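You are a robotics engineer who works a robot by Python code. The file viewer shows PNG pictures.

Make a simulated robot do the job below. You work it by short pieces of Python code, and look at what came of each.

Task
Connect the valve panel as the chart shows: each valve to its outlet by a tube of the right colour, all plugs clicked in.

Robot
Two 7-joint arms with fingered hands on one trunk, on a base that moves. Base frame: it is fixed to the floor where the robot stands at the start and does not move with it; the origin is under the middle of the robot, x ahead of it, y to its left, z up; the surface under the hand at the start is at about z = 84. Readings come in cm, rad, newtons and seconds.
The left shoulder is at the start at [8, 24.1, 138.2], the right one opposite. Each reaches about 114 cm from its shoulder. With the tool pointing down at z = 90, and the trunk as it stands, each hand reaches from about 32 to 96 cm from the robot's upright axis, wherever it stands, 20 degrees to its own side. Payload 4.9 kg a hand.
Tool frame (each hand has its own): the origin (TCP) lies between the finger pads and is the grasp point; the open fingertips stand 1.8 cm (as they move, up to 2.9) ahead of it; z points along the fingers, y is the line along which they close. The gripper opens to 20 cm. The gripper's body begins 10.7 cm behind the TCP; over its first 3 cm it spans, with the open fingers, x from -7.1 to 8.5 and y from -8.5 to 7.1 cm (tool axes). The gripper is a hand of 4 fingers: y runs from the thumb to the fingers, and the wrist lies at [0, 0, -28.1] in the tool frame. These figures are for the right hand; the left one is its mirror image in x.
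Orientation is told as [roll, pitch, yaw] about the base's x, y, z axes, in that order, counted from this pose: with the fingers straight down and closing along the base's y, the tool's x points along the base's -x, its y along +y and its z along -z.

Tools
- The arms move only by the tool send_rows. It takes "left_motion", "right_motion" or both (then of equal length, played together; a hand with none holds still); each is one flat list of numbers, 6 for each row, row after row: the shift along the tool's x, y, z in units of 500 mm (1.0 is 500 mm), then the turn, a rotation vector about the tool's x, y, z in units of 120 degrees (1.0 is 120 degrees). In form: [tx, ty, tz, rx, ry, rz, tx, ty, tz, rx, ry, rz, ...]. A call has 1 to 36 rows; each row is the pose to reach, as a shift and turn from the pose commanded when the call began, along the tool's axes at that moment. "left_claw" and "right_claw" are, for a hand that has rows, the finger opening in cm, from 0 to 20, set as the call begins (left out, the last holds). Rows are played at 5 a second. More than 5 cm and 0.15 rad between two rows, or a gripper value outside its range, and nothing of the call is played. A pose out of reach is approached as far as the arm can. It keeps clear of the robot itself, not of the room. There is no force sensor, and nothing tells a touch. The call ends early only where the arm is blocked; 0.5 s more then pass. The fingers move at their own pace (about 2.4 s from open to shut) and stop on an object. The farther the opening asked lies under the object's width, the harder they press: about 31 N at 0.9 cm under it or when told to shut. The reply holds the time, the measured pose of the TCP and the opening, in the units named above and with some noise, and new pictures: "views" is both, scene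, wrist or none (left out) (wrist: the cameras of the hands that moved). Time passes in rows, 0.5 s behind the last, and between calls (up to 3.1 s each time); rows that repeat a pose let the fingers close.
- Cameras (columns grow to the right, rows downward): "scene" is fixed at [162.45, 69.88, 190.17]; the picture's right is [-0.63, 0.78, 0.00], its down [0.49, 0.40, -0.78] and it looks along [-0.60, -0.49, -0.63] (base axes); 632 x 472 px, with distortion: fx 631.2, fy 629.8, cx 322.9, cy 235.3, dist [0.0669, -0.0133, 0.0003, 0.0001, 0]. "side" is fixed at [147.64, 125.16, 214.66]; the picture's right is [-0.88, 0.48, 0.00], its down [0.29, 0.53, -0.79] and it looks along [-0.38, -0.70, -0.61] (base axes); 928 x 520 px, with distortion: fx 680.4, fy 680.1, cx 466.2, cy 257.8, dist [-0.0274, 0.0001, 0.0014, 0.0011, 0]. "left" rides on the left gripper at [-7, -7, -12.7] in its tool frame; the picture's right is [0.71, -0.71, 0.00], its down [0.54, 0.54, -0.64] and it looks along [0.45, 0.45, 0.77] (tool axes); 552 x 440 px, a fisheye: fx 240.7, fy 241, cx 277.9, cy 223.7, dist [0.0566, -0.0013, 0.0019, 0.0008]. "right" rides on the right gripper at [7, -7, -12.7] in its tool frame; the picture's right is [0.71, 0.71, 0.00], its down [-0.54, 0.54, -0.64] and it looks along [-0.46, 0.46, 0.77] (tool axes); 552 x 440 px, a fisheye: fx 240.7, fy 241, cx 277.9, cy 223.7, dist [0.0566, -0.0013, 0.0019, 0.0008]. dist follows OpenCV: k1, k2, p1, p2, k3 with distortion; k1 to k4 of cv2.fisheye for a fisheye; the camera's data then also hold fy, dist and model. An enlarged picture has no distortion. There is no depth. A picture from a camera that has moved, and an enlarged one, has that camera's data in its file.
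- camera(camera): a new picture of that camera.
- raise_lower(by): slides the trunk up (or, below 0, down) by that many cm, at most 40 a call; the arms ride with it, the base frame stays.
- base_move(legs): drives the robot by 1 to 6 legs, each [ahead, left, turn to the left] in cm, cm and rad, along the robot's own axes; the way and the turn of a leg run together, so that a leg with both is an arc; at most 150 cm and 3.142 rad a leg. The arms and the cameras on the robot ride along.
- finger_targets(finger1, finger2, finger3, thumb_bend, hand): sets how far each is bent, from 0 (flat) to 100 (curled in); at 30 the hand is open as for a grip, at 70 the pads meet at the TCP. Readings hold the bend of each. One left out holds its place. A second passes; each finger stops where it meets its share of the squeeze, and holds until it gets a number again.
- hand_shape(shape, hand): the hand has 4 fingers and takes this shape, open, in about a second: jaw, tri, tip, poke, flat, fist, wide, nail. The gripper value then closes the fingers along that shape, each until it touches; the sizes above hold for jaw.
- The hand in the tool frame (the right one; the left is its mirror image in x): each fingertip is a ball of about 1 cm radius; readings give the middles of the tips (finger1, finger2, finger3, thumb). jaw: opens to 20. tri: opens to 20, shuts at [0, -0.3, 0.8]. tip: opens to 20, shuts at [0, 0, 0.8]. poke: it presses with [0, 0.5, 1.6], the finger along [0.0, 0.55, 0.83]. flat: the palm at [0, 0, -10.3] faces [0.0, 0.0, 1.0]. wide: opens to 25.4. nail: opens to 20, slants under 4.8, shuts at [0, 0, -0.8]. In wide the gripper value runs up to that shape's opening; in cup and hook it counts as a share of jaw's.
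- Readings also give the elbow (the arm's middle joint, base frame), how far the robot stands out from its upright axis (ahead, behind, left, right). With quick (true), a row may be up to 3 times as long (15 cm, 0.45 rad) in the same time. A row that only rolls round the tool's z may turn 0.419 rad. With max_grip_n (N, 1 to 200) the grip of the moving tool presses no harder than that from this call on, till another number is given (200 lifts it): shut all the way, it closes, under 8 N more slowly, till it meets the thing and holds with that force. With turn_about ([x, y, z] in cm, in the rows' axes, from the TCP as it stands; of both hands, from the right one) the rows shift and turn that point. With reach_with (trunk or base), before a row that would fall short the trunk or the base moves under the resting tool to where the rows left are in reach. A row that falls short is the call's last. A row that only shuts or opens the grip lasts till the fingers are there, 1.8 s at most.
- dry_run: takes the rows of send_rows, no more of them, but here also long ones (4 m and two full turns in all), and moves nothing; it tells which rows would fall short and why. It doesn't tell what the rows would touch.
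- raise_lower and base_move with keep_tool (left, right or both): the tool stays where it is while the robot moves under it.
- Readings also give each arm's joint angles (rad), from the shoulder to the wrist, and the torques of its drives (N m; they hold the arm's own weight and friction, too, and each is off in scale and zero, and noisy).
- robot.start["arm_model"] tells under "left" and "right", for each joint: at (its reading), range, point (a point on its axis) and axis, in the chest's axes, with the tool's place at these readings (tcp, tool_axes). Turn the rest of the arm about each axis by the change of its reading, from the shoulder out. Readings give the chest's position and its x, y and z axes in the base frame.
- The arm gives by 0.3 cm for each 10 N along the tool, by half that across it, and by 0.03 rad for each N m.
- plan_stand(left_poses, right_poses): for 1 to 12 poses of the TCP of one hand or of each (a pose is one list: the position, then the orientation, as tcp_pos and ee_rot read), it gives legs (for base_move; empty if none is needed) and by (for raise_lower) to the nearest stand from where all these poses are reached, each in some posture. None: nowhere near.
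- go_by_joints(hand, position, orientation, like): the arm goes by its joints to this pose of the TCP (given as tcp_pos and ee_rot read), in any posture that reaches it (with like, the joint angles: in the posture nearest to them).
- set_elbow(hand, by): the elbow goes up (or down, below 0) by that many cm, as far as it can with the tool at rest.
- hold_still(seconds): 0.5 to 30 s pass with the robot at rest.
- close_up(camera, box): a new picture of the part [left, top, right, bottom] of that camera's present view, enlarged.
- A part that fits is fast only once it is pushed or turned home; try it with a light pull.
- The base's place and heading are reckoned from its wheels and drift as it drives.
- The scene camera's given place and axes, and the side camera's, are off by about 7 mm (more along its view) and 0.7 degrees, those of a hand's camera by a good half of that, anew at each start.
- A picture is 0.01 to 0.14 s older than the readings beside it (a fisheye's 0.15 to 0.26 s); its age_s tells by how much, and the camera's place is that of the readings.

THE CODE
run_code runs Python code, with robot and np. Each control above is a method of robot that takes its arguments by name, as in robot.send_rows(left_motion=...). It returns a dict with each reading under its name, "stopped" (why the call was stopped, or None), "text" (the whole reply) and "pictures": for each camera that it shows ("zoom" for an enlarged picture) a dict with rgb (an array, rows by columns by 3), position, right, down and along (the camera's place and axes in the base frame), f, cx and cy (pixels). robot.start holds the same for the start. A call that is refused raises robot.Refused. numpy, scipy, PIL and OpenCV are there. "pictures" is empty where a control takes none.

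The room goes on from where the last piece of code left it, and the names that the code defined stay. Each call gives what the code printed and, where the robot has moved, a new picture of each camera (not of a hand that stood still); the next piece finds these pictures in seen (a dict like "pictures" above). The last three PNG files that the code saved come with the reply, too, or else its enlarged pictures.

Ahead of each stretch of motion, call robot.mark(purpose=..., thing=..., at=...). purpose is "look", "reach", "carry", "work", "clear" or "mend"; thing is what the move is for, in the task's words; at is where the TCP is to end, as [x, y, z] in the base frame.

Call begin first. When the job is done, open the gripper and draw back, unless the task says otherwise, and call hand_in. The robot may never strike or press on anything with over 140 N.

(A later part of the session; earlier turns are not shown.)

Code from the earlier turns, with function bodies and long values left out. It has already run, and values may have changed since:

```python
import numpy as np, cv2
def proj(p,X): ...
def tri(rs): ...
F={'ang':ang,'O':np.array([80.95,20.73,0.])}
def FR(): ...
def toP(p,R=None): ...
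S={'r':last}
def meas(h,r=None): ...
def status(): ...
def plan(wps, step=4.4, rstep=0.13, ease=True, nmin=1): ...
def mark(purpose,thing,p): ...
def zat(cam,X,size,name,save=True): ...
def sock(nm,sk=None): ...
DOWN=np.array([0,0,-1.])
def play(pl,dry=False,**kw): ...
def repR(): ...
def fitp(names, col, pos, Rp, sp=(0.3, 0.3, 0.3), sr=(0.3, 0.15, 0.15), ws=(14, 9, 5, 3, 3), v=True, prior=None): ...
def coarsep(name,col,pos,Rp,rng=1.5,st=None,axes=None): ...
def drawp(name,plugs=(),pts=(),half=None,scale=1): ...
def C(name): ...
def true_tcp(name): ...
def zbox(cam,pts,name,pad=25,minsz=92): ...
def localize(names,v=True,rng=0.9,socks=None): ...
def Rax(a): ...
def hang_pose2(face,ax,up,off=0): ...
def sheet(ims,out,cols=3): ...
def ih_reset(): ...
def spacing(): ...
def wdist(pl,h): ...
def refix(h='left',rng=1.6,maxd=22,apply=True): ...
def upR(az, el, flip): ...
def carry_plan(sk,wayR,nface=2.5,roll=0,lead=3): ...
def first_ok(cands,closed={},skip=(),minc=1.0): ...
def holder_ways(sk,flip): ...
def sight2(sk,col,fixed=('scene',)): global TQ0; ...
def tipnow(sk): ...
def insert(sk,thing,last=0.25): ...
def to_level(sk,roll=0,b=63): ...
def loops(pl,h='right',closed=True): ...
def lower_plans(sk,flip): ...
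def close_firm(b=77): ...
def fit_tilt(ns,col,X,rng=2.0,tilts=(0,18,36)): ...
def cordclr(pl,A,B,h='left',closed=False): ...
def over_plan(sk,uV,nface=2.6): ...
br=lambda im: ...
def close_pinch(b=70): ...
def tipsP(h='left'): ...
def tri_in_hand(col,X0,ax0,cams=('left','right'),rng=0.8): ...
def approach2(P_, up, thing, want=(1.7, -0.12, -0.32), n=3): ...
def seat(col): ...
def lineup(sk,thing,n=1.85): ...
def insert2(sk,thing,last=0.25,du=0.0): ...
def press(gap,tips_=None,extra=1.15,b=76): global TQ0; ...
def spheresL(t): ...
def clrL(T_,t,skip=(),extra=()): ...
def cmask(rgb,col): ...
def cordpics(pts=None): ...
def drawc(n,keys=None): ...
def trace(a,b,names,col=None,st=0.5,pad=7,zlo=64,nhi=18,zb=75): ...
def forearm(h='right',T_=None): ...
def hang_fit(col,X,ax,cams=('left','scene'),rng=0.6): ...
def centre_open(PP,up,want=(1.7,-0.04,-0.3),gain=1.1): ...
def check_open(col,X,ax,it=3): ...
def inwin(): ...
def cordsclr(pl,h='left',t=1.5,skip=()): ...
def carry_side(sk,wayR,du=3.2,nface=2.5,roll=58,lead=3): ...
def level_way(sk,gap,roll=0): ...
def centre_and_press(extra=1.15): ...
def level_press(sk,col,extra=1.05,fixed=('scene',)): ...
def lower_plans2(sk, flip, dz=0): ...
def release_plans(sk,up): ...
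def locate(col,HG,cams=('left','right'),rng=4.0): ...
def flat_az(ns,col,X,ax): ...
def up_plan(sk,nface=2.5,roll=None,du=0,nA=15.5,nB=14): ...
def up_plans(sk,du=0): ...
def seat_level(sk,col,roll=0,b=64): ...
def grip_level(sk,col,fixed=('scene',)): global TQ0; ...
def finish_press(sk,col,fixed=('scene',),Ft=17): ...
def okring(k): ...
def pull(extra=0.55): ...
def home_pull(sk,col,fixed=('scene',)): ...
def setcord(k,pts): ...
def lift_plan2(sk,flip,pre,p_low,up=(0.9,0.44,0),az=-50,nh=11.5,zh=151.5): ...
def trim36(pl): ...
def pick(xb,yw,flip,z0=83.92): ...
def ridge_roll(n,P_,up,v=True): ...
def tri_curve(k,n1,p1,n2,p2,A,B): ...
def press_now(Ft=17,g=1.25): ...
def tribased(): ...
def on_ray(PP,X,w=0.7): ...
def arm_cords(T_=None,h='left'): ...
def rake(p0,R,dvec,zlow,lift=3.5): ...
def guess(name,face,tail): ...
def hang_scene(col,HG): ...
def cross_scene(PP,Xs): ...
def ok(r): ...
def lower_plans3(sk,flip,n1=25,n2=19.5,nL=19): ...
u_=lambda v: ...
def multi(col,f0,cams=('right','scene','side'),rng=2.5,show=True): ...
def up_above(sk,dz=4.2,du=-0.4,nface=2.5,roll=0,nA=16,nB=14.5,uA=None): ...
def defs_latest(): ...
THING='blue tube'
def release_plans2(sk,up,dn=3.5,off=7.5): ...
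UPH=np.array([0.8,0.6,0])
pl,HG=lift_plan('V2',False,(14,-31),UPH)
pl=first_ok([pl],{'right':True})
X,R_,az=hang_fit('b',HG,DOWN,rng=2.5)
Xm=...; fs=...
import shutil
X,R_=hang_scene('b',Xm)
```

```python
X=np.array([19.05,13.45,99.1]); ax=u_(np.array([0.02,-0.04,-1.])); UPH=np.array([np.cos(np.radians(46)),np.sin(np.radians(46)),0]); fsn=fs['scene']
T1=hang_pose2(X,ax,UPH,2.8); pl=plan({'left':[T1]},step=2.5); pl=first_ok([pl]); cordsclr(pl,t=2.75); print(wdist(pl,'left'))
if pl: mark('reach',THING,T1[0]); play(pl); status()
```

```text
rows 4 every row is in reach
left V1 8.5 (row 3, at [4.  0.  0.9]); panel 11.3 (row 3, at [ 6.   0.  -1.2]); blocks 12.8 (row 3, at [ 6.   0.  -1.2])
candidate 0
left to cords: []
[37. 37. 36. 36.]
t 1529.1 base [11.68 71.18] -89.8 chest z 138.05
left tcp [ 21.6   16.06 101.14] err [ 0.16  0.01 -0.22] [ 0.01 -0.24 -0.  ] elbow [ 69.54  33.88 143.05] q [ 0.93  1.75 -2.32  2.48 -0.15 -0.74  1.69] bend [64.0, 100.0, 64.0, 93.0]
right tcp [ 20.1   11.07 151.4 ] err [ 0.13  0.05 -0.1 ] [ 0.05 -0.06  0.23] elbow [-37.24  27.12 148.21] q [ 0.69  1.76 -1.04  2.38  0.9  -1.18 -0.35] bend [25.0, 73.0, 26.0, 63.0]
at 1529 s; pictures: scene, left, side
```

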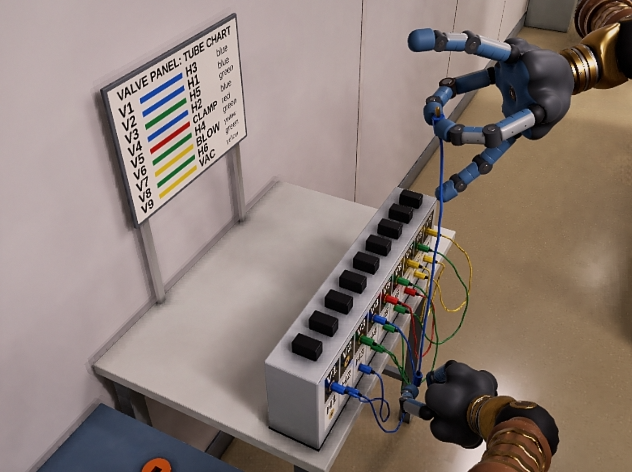

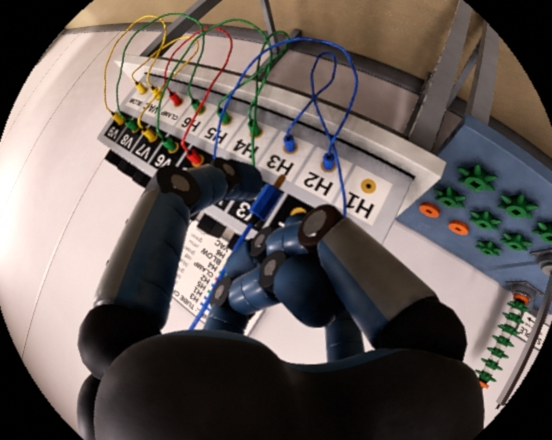

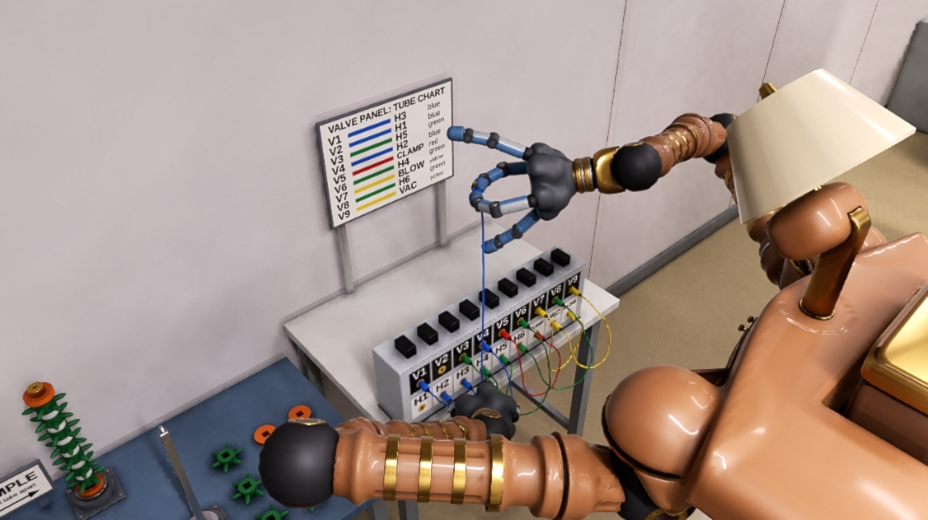

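```python
PP=check_open('b',X,ax); ridge_roll('wleft',PP,UPH)
zat('scene',X,60,'wscene',0); fsn=fitp(['wscene'],'b',fsn[0],fsn[1],sp=(.5,.5,.3),sr=(.3,.1,.1),ws=(7,4,3,3),v=False); print(fsn[0])
X=cross_scene(PP,fsn[0]); tribased(); sheet([drawp('wscene',[fsn],half=200)],'b',1)
```

```text
left face from pinch (ax,left,up) [ 1.7  -0.41 -3.08] axis left/up deg [0.8 0.3]
[19.32 12.97 98.93] flats off by 0 [(171, 0.0), (165, 0.0), (169, 0.0)]
ridges [-0.9, -0.83, -0.54, -0.33, 0.09, 0.67, 0.86] sides [-0.9   0.67]
flats off by [(17, np.float64(0.224)), (18, np.float64(0.215)), (16, np.float64(0.214)), (15, np.float64(0.205))] flat az 29
[19.06 13.71 99.2 ]
crossed [19.59 13.66 99.09] [0.24 0.24] left only [19.32 12.97 98.93]
tri-based [ 1.53 -0.13 -2.4 ]
at 1529 s; pictures: a.png, b.png
```

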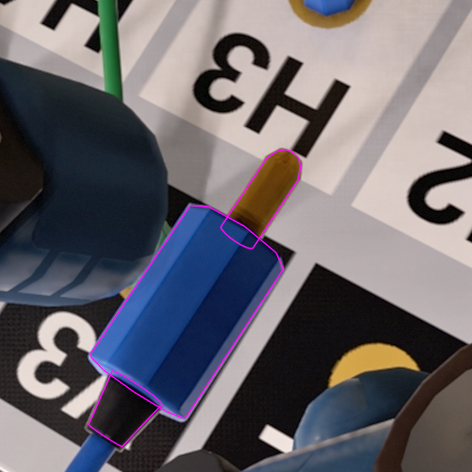

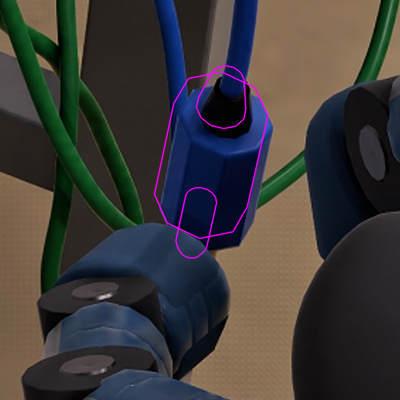

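```python
im=refix(maxd=20,apply=False)
near=['H1','H2','H3','H4','H5']; zbox('left',[sock(k) for k in near]+[X],'rf2'); localize(['rf2'],rng=1.2,socks=near); Tt=true_tcp('rf2'); dd=Tt[0]-toP(*meas('left'))[0]; print('true - reckoned',dd)
PP=check_open('b',PP[0],PP[1][:,0])
zat('scene',X,60,'wscene',0); p_,_=coarsep('wscene','b',fsn[0],fsn[1],rng=0.7); fsn=fitp(['wscene'],'b',p_,fsn[1],sp=(.5,.5,.3),sr=(.3,.1,.1),ws=(7,4,3,3),v=False); print(fsn[0])
sheet([drawp('wscene',[fsn],half=236),drawp('rf2',[],[sock(k) for k in near])],'b',2)
c1=C('wleft')['position']+dd; Xn,e=tri([(c1,u_(PP[0]+dd-c1)),(C('wscene')['position'],u_(fsn[0]-C('wscene')['position']))]); X=Xn-dd; print(Xn,e,'in reckoned frame',X); tribased()
```

```text
left [('V2', 26), ('H1', 60), ('H2', 40), ('H3', 37), ('H4', 32)] shift [ 0.14  0.39 -0.01] rot [-0.08  0.06 -0.2 ] res 1.2
true - reckoned [-0.    0.12 -0.11]
left [('H1', 60), ('H2', 37), ('H3', 38), ('H4', 31), ('H5', 29)] shift [ 0.13  0.27 -0.07] rot [-0.1   0.07 -0.26] res 1.2
true - reckoned [-0.01 -0.   -0.17]
left face from pinch (ax,left,up) [ 1.71 -0.41 -3.09] axis left/up deg [0.8 0.3]
[19.31 12.96 98.93] flats off by 1 [(163, 0.01), (165, 0.0), (106, 0.03)]
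[19.15 13.87 99.04]
[19.47 13.87 99.09] [0.22056676375454573, 0.22056676375455636] in reckoned frame [19.48 13.87 99.26]
tri-based [ 1.35  0.08 -2.33]
at 1529 s; pictures: a.png, b.png
```

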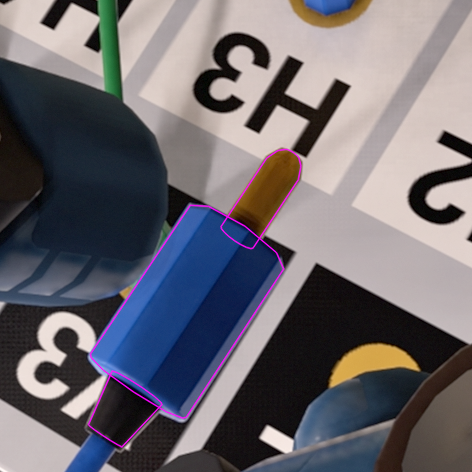

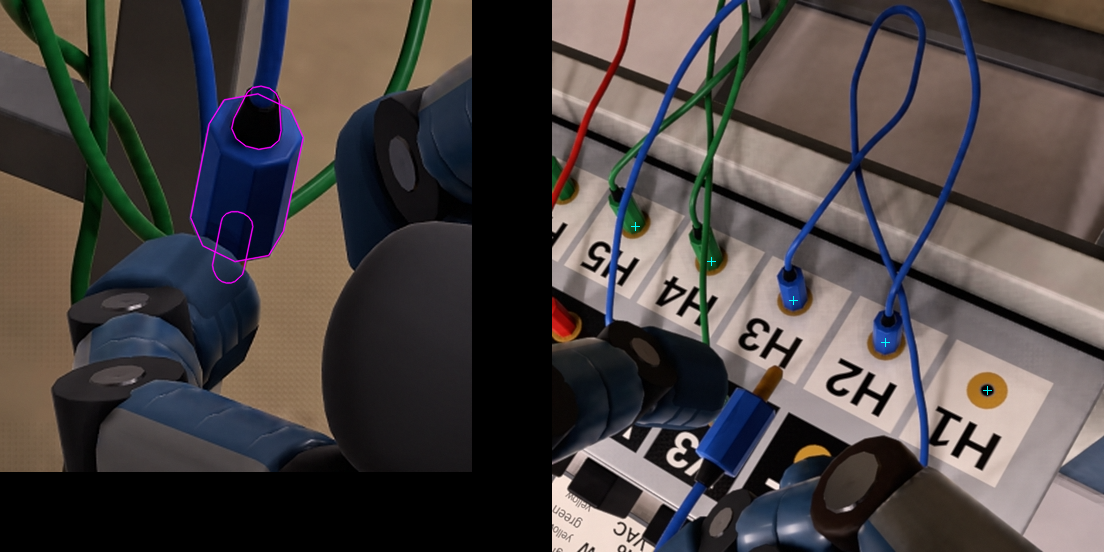

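```python
T_=toP(*meas('left')); tl=np.array(S['r']['left_fingertips'])[[0,2]]@T_[1].T+T_[0]; print(tl)
zat('scene',T_[0]+[-1,-1,-1],60,'q1',0); im=br(C('q1')['rgb']).copy(); c_=C('q1')
for t_ in tl:
    q=proj(c_,t_)[0]; r_=c_['f']*1.05/np.linalg.norm(t_-c_['position']); cv2.circle(im,tuple(q.astype(int)),int(r_),(255,0,255),1)
for P_,col_ in ((PP[0],(0,255,255)),(X,(255,255,0))):
    q=proj(c_,np.array([P_,P_+[0,0,2.57]])); cv2.line(im,tuple(q[0].astype(int)),tuple(q[1].astype(int)),col_,1)
sheet([cv2.resize(im,None,fx=1.7,fy=1.7)],'a',1)
print(S['r']['left_fingertips'])
```

```text
[[ 19.42  17.31 100.48]
 [ 22.92  13.9  100.73]]
[[-2.46, -0.05, 0.82], [0.09, -2.44, -7.89], [2.44, -0.01, 0.82], [-0.01, 2.68, -3.47]]
at 1529 s; pictures: a.png
```

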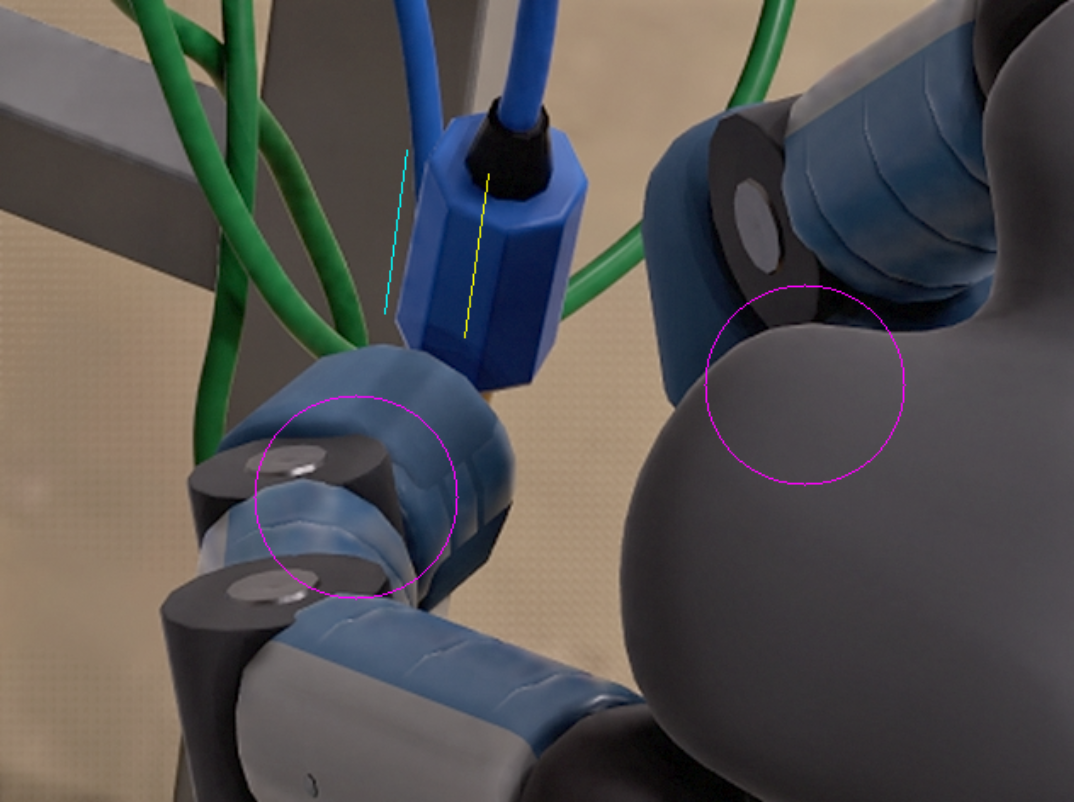

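```python
UPH=np.array([np.cos(np.radians(43)),np.sin(np.radians(43)),0]); P2=(PP[0],Rax(u_(PP[1][:,0]+ax)))
approach2(P2,UPH,THING,want=(1.7,-0.03,-0.27))
```

```text
rows 3 every row is in reach
left V1 6.2 (row 2, at [ 6.   0.  -1.2]); panel 8.7 (row 2, at [ 6.   0.  -1.2]); V3 10.0 (row 2, at [4.  0.  0.9])
candidate 0
t 1530.4 base [11.68 71.18] -89.8 chest z 138.05
left tcp [ 19.92  13.73 101.32] err [ 0.12  0.02 -0.09] [ 0.01 -0.08  0.18] elbow [ 68.35  32.8  144.28] q [ 0.89  1.77 -2.29  2.42 -0.11 -0.64  1.69] bend [64.0, 100.0, 64.0, 93.0]
right tcp [ 20.09  11.05 151.4 ] err [ 0.12  0.03 -0.1 ] [ 0.05 -0.06  0.23] elbow [-37.24  27.12 148.21] q [ 0.69  1.76 -1.04  2.38  0.9  -1.18 -0.35] bend [25.0, 73.0, 26.0, 63.0]
at 1530 s; pictures: scene, left, side
```

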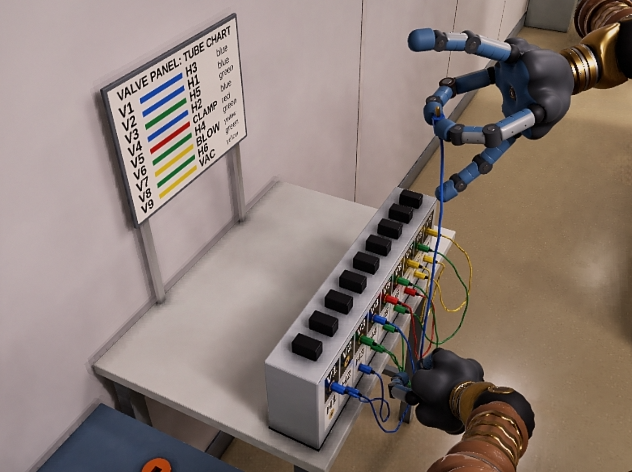

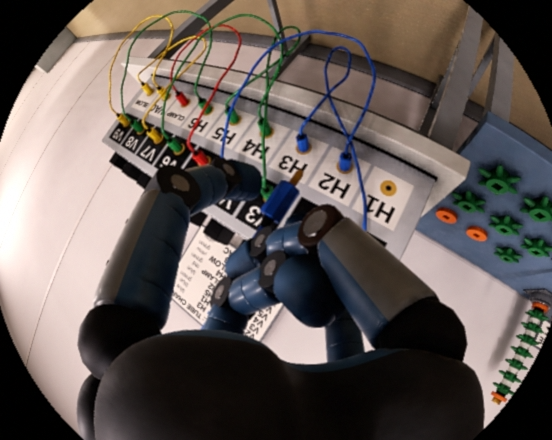

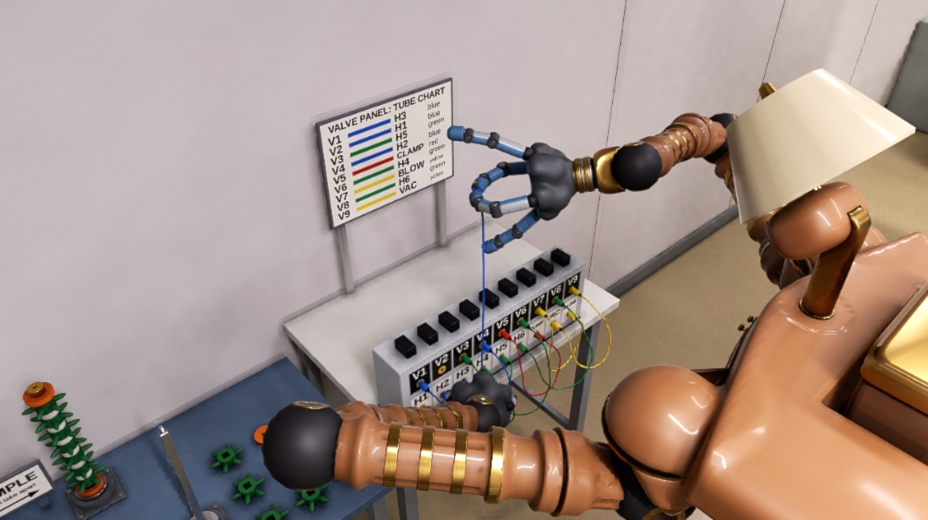

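```python
PP=check_open('b',P2[0],P2[1][:,0]); ridge_roll('wleft',PP,UPH); print(np.array(S['r']['left_fingertips'])[[0,2]].ravel())
T_=toP(*meas('left')); zat('scene',T_[0]+[0,0,-1],60,'q1',0); zat('side',T_[0]+[0,0,-1],70,'q2',0); sheet([br(C('q1')['rgb']),br(C('q2')['rgb'])],'b',2)
```

```text
left face from pinch (ax,left,up) [ 1.76 -0.06  0.25] axis left/up deg [0.9 3.2]
[19.67 13.3  99.01] flats off by -2 [(182, 0.01), (181, 0.0), (189, 0.0)]
ridges [-1.08, -0.83, -0.55, 0.09, 0.67, 0.8, 1.07] sides [-0.83  0.8 ]
flats off by [(7, np.float64(0.224)), (6, np.float64(0.224)), (5, np.float64(0.224)), (4, np.float64(0.224))] flat az 36
[-2.46 -0.05  0.82  2.44 -0.01  0.82]
at 1530 s; pictures: a.png, b.png
```

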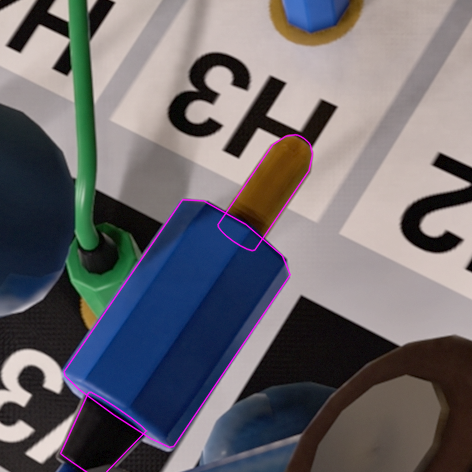

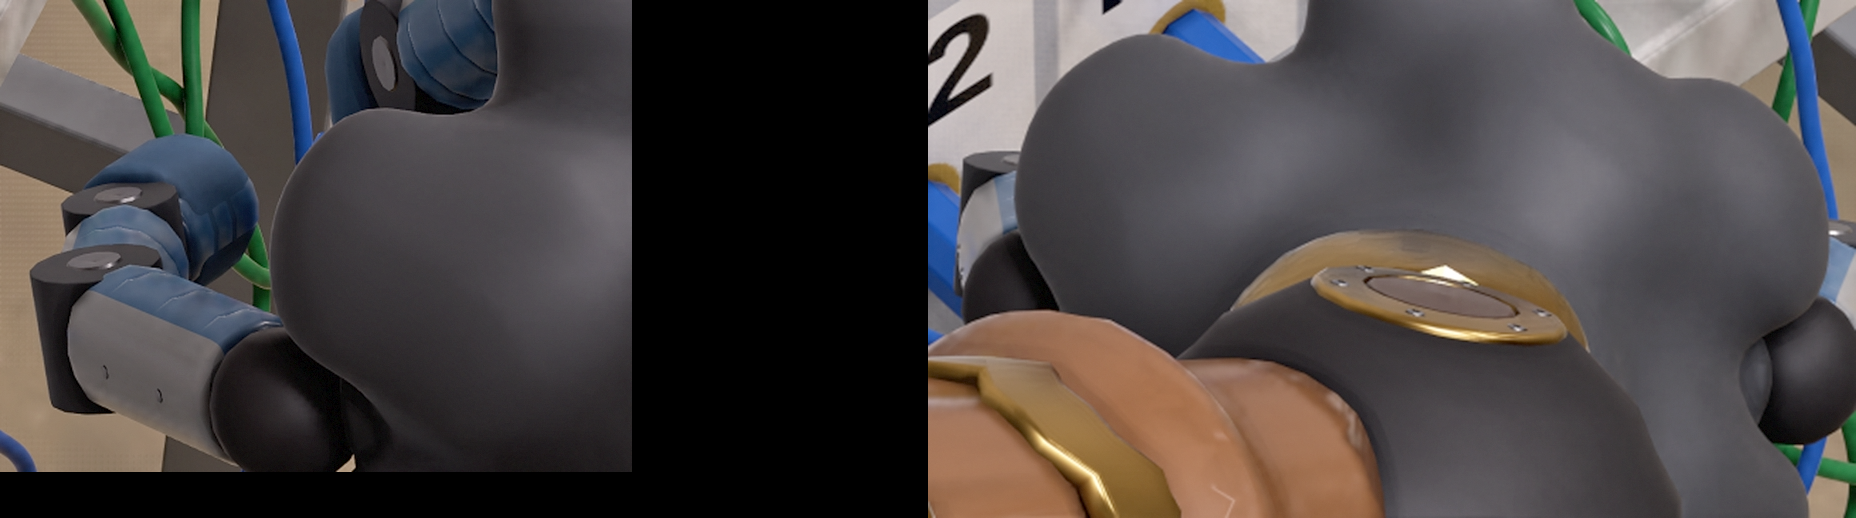

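```python
X=np.array([19.62,13.55,99.05]); tribased()
UPH=np.array([np.cos(np.radians(39)),np.sin(np.radians(39)),0]); P2=(np.array([19.68,13.42,99.02]),Rax(ax))
approach2(P2,UPH,THING,want=(1.68,-0.03,-0.17))
```

```text
tri-based [1.7  0.15 0.38]
rows 1 every row is in reach
left V1 6.3 (row 0, at [ 6.   0.  -1.2]); panel 8.7 (row 0, at [ 6.   0.  -1.2]); V3 10.2 (row 0, at [4.  0.  0.9])
candidate 0
t 1531.0 base [11.68 71.18] -89.8 chest z 137.89
left tcp [ 20.25  14.08 101.25] err [ 0.08  0.02 -0.09] [0.   0.08 0.  ] elbow [ 68.95  33.2  144.97] q [ 0.91  1.79 -2.3   2.4  -0.17 -0.54  1.69] bend [64.0, 100.0, 64.0, 93.0]
right tcp [ 20.1   11.05 151.35] err [ 0.13  0.03 -0.15] [ 0.05 -0.06  0.23] elbow [-37.42  27.43 147.84] q [ 0.69  1.76 -1.04  2.37  0.9  -1.18 -0.35] bend [25.0, 73.0, 26.0, 63.0]
at 1531 s; pictures: scene, left, side
```

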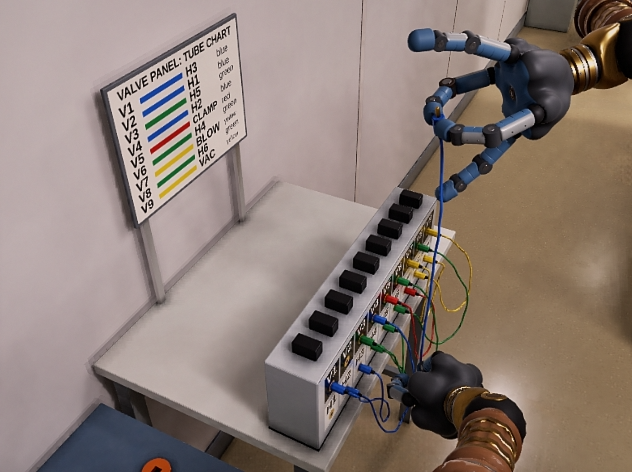

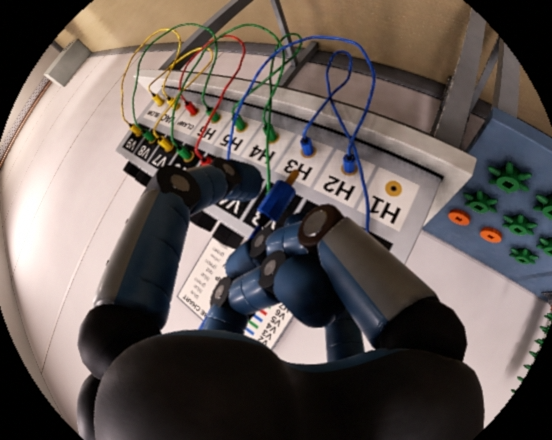

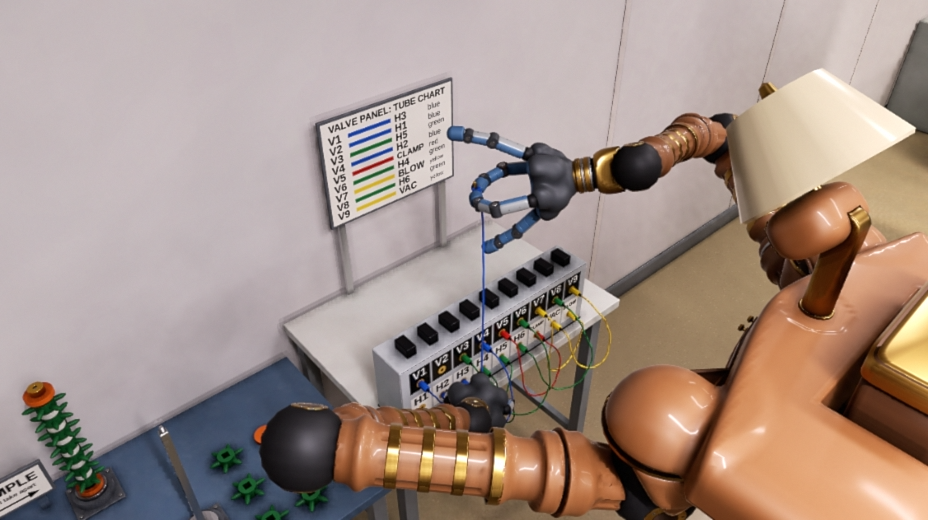

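```python
PP=check_open('b',P2[0],P2[1][:,0]); ridge_roll('wleft',PP,UPH); tribased(); print(np.array(S['r']['left_fingertips'])[[0,2]].ravel())
```

```text
left face from pinch (ax,left,up) [ 1.64 -0.13 -0.37] axis left/up deg [1. 2.]
[19.53 13.22 99.07] flats off by -1 [(182, 0.02), (184, 0.0), (181, 0.07)]
ridges [-0.94, -0.83, -0.6, 0.01, 0.63, 0.84, 0.97, 1.07] sides [-0.83  0.84]
flats off by [(1, np.float64(0.224)), (0, np.float64(0.224)), (-1, np.float64(0.224)), (-2, np.float64(0.221))] flat az 38
tri-based [ 1.64  0.07 -0.1 ]
[-2.46 -0.05  0.82  2.44 -0.01  0.82]
at 1532 s; pictures: a.png
```

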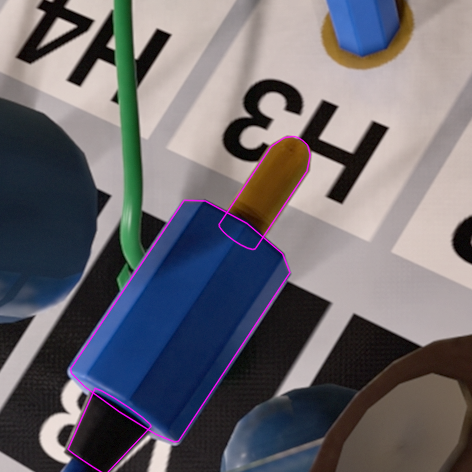

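```python
print(close_pinch(72))
```

```text
bend [67.0, 100.0, 67.0, 93.0] spacing 2.91 [-1.42 -0.03  1.02  1.49  0.04  1.11]
True
at 1533 s; pictures: scene, side
```

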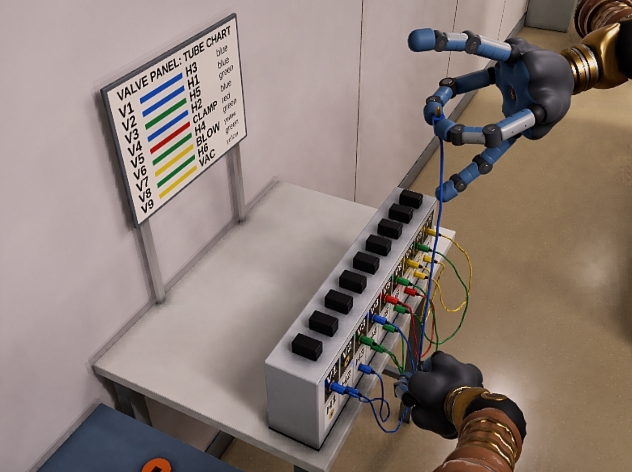

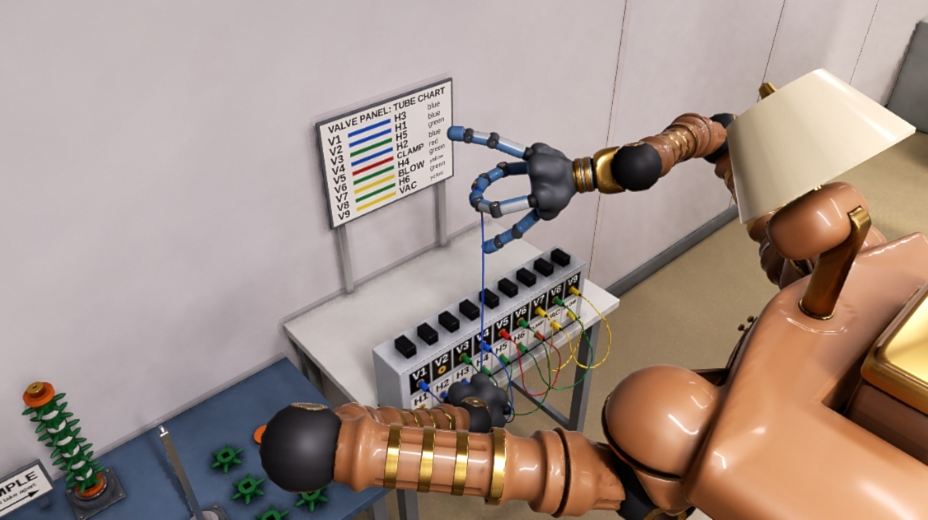

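```python
seat('b'); ih_reset(); ROLL=0; AXS=np.array([0,-1.,0]); u=sock('V2')[0]
F['O']=F['O']-FR()@np.array([0,0.35,0])
ways=[[(np.array([u-15,13,138.]),upR(-25,15,False)),(np.array([u-24,20,111.]),upR(-25,30,False))]]
pl=first_ok((carry_plan('V2',w,nface=2.7,roll=ROLL) for w in ways),{'right':True,'left':True})
if pl:
    print(len(pl['left']),wdist(pl,'right'),wdist(pl,'left')); cordsclr(pl); cordsclr(pl,'right')
    for T_ in pl['left'][-3:]: print(clrL(T_,1.5))
```

```text
left face from pinch (ax,left,up) [ 1.84 -0.21 -0.59] axis left/up deg [2.7 2.1]
edges 139
by tips left face from pinch (ax,left,up) [1.58 0.15 0.23] axis left/up deg [2.7 2.1]
rel to tips [1.48 0.19 0.36] roll -0.0 spacing 2.91
rows 24 every row is in reach
left V3 2.1 (row 23, at [ 3.5  0.  -1.2]); V1 2.1 (row 23, at [-3.5  0.  -1.2]); panel 3.6 (row 23, at [1.5 0.  0.9])
right blocks 17.0 (row 12, at [ 0.  -6.3 -4.6]); panel 17.2 (row 12, at [ 0.  -6.3 -4.6]); V7 17.9 (row 10, at [12.6  0.  -1. ])
hands 13.8 (row 23)
candidate 0
24 [40. 39. 39. 40. 40. 40. 40. 40. 40. 39. 39. 39. 38. 38. 38. 38. 38. 38. 38. 38. 38. 38. 38. 38.] [40. 40. 40. 40. 40. 41. 41. 41. 42. 42. 42. 43. 43. 43. 43. 43. 43. 43. 44. 44. 44. 44. 46. 47.]
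left to cords: ['V3 [] at [ 3.5  0.  -1.2]', 'V1 [] at [-3.5  0.  -1.2]']
right to cords: []
V3 5.1 [3.5, 0.0, -1.2] | V1 5.3 [-3.5, 0.0, -1.2] | panel 7.4 [0.0, -4.5, -5.0]
V1 3.1 [-3.5, 0.0, -1.2] | V3 3.1 [3.5, 0.0, -1.2] | panel 4.9 [1.5, 0.0, 0.9]
V1 2.4 [-3.5, 0.0, -1.2] | V3 2.4 [3.5, 0.0, -1.2] | panel 3.6 [1.5, 0.0, 0.9]
at 1542 s; pictures: scene, side, a.png
```

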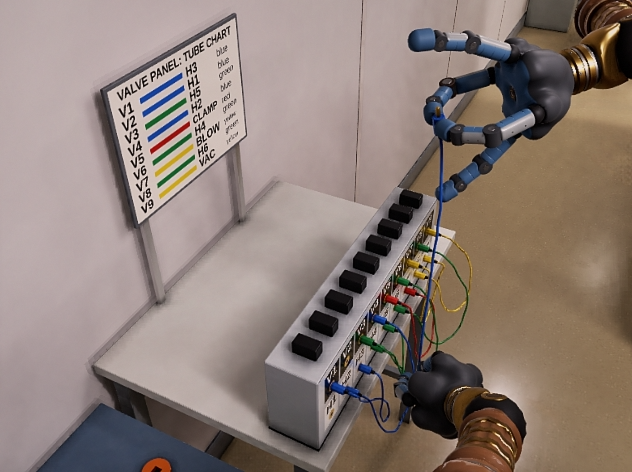

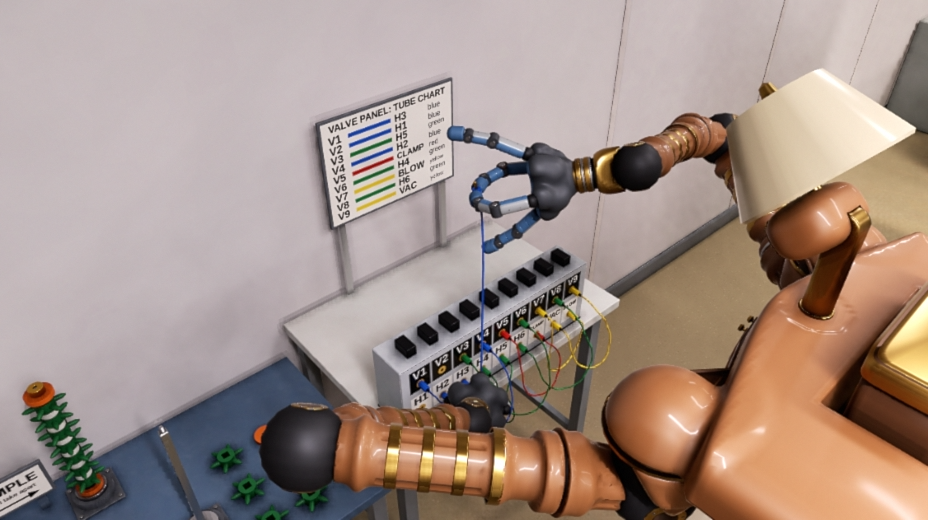

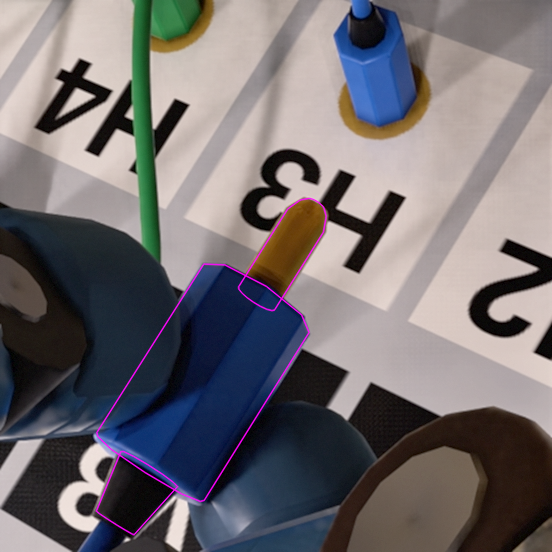

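```python
mark('carry',THING,pl['left'][-1][0]); play(pl); status(); print(spacing())
```

```text
t 1549.0 base [11.68 71.53] -89.8 chest z 137.82
left tcp [19.42  5.22 98.51] err [ 0.24 -0.05  0.08] [ 0.38 -0.17  0.09] elbow [ 47.01  22.17 151.46] q [ 0.33  1.95 -2.35  2.19  0.65 -1.05 -0.86] bend [67.0, 100.0, 67.0, 93.0]
right tcp [ -4.99  20.07 111.09] err [-0.17  0.07  0.09] [-0.2  -0.09 -0.03] elbow [-53.95  61.66 121.69] q [ 1.63  1.22 -1.79  2.43  1.59 -0.72 -2.06] bend [25.0, 73.0, 26.0, 63.0]
2.9126963453130505
at 1549 s; pictures: scene, right, left, side
```

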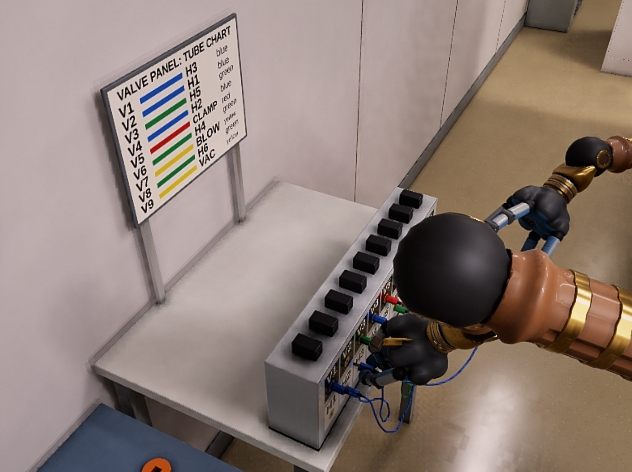

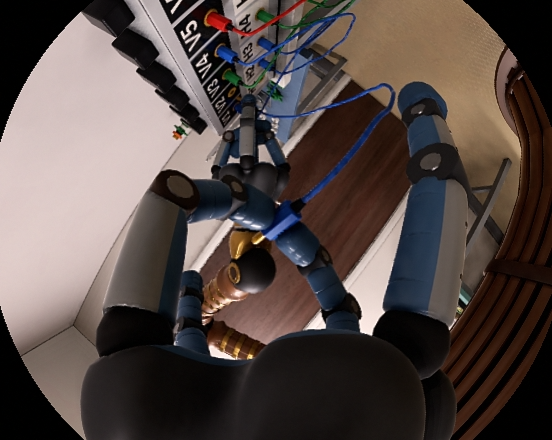

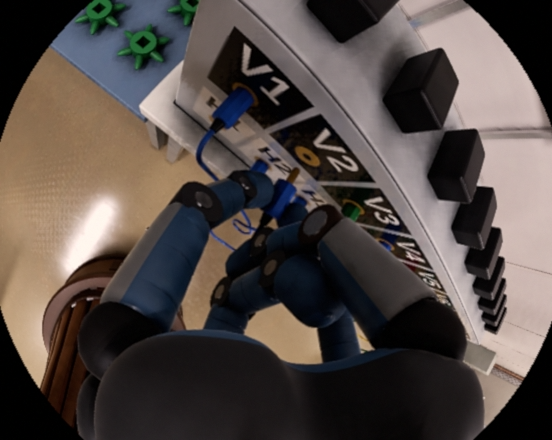

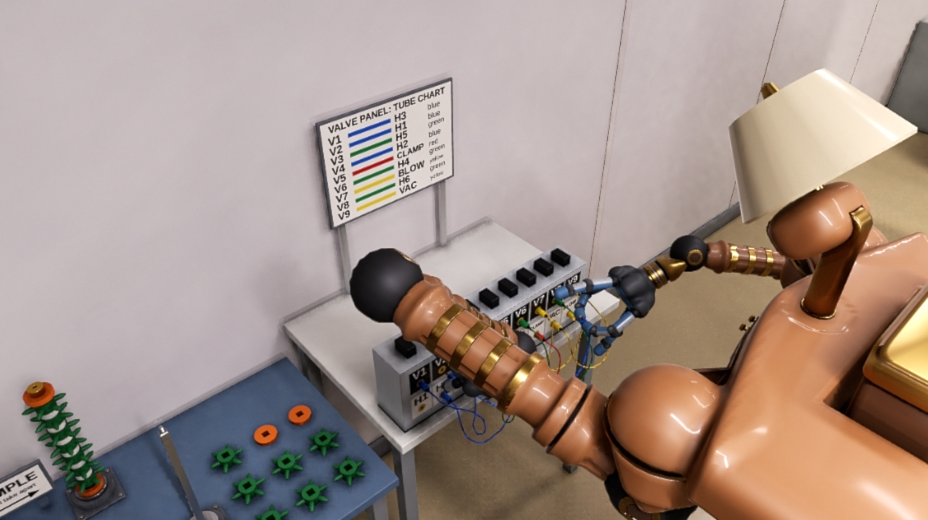

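```python
sight2('V2','b',('scene',))
```

```text
left [('V2', 58), ('H2', 34), ('H3', 29), ('V1', 42), ('V2', 56), ('V3', 33), ('V4', 27)] shift [-0.17  0.03  0.06] rot [ 0.17  0.25 -0.6 ] res 1.9
scene [('V1', 27), ('V2', 56), ('H3', 29)] shift [-0.01 -0.01  0.01] rot [ 0. -0.  0.] res 0.4
left face from pinch (ax,left,up) [ 1.86  0.14 -0.05] axis left/up deg [1.6 0.2]
edges [np.int64(104), np.int64(61)]
tip - socket (u,n,z) [0.18 1.22 0.23] face [0.12 2.66 0.23] axis err deg (u,z) [ 2.4 -0.1]
tips [-1.42 -0.03  1.02  1.49 -0.09  1.13] left by tips -0.04
off [-0.29 -0.14  0.03]
at 1549 s; pictures: a.png
```

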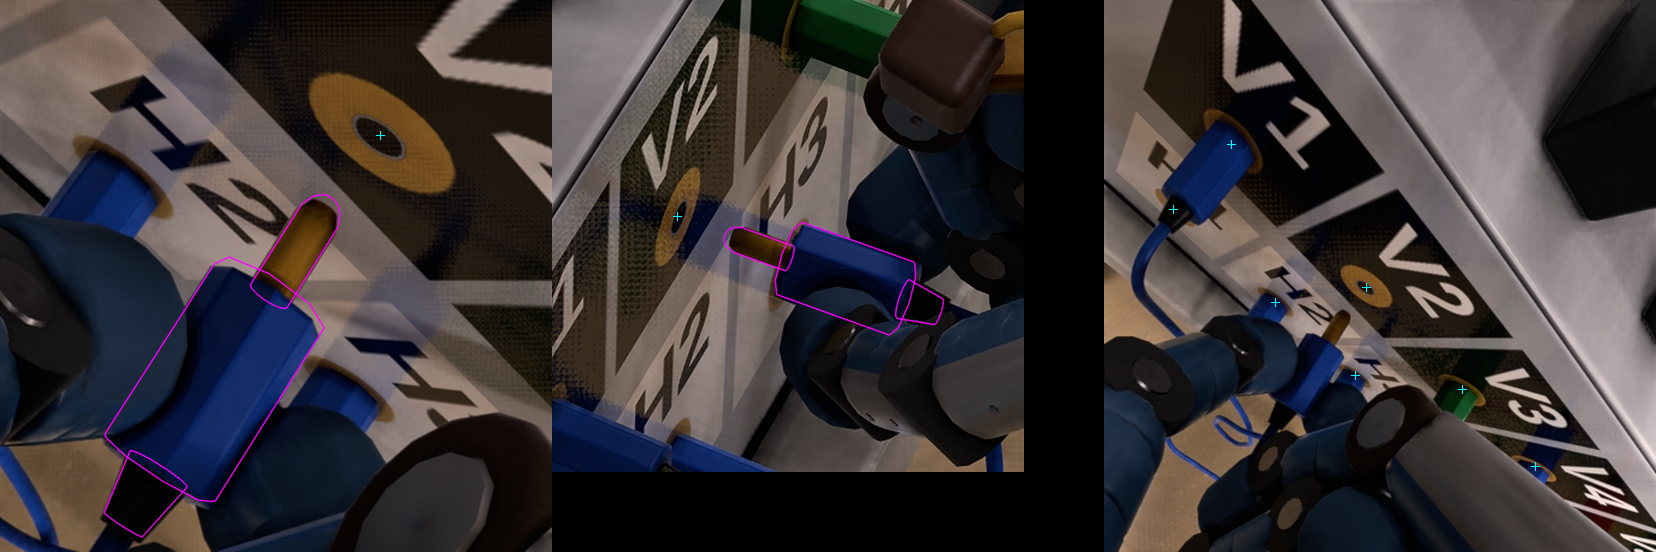

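```python
lineup('V2',THING,n=1.85)
```

```text
tip now [-0.05  0.22  0.07]
at 1550 s; pictures: scene, left, side
```

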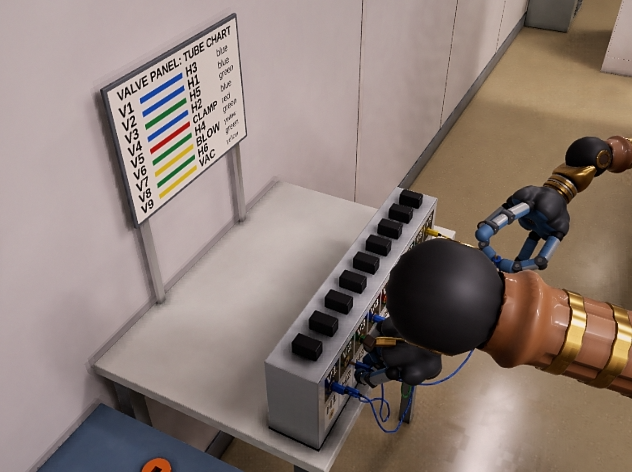

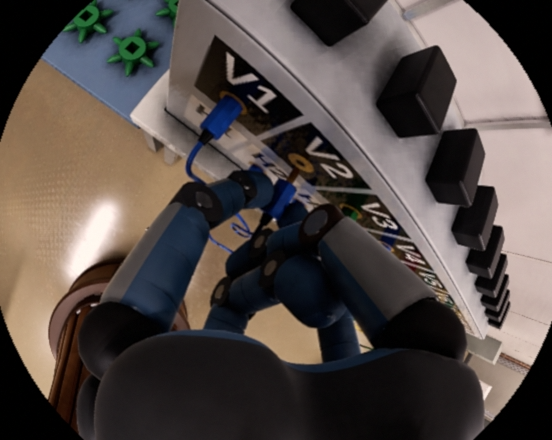

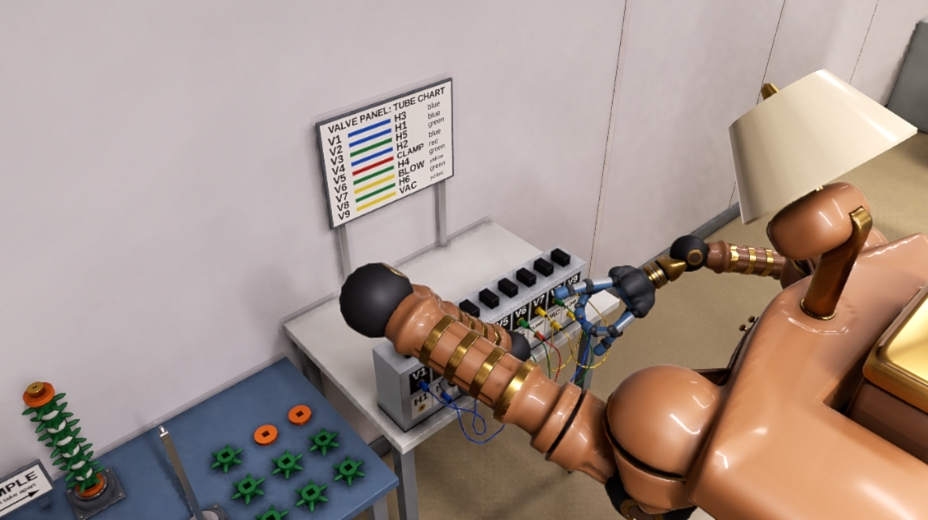

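```python
sight2('V2','b',('scene',))
```

```text
left [('V2', 53), ('H2', 35), ('V1', 40), ('V2', 43), ('V3', 31)] shift [-0.12  0.05  0.1 ] rot [ 0.04  0.13 -0.31] res 2.7
scene [('V1', 27), ('V2', 55)] shift [-0.01 -0.01  0.01] rot [ 0. -0. -0.] res 0.2
left face from pinch (ax,left,up) [ 1.79  0.1  -0.1 ] axis left/up deg [3.2 1.1]
edges [np.int64(121), np.int64(83)]
tip - socket (u,n,z) [-0.01  0.46  0.  ] face [-0.04  1.9  -0.02] axis err deg (u,z) [1.2 0.9]
tips [-1.42 -0.03  1.02  1.49 -0.09  1.13] left by tips -0.04
off [-0.23  0.03 -0.01]
at 1550 s; pictures: a.png
```

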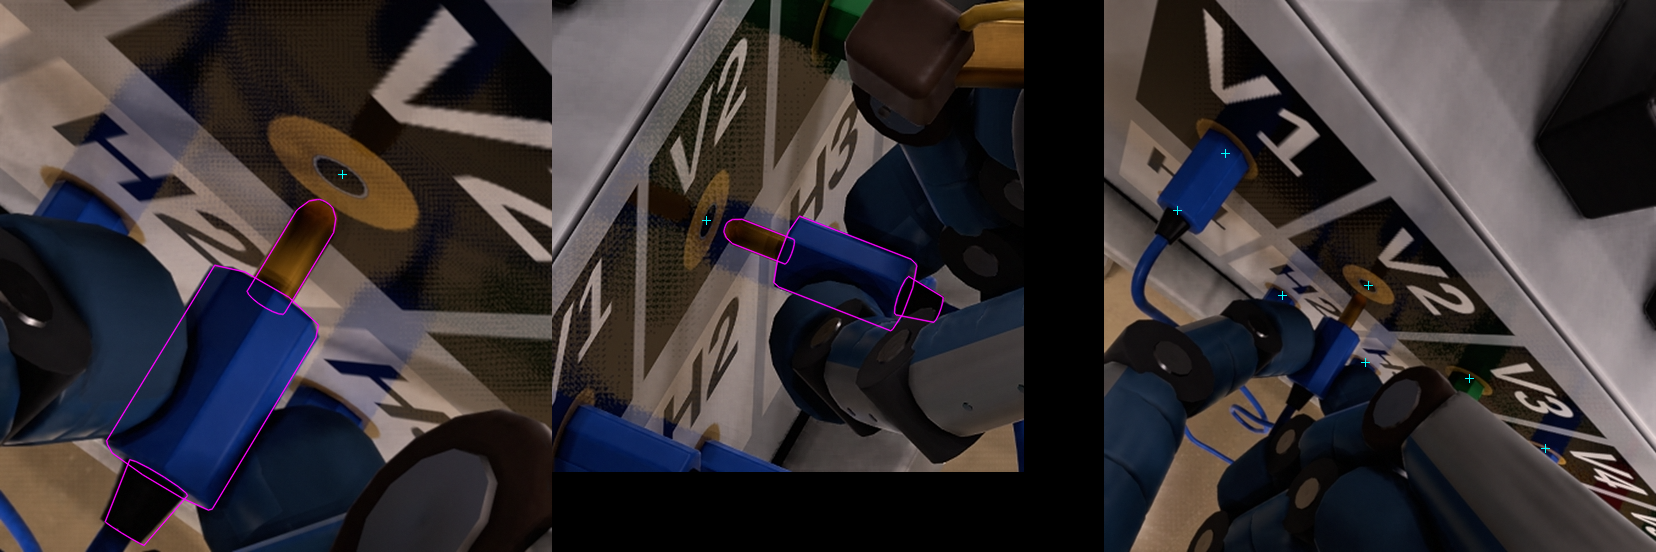

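```python
print(insert2('V2',THING))
```

```text
start err [ 0.03 -0.12  0.03] F on plug [-1. -0.  2.] tips [-1.42 -0.03  1.02  1.49  0.02  1.13]
tip [-0.16 -0.3  -0.05] fingers moved [0.   0.   0.   0.   0.11 0.  ]
in err [ 0.17  0.08 -0.02] F on plug [-0. -3.  3.] tips [-1.39  0.2   1.02  1.52  0.24  1.05]
tip [-0.01 -0.89  0.12]
True
at 1553 s; pictures: scene, left, side
```

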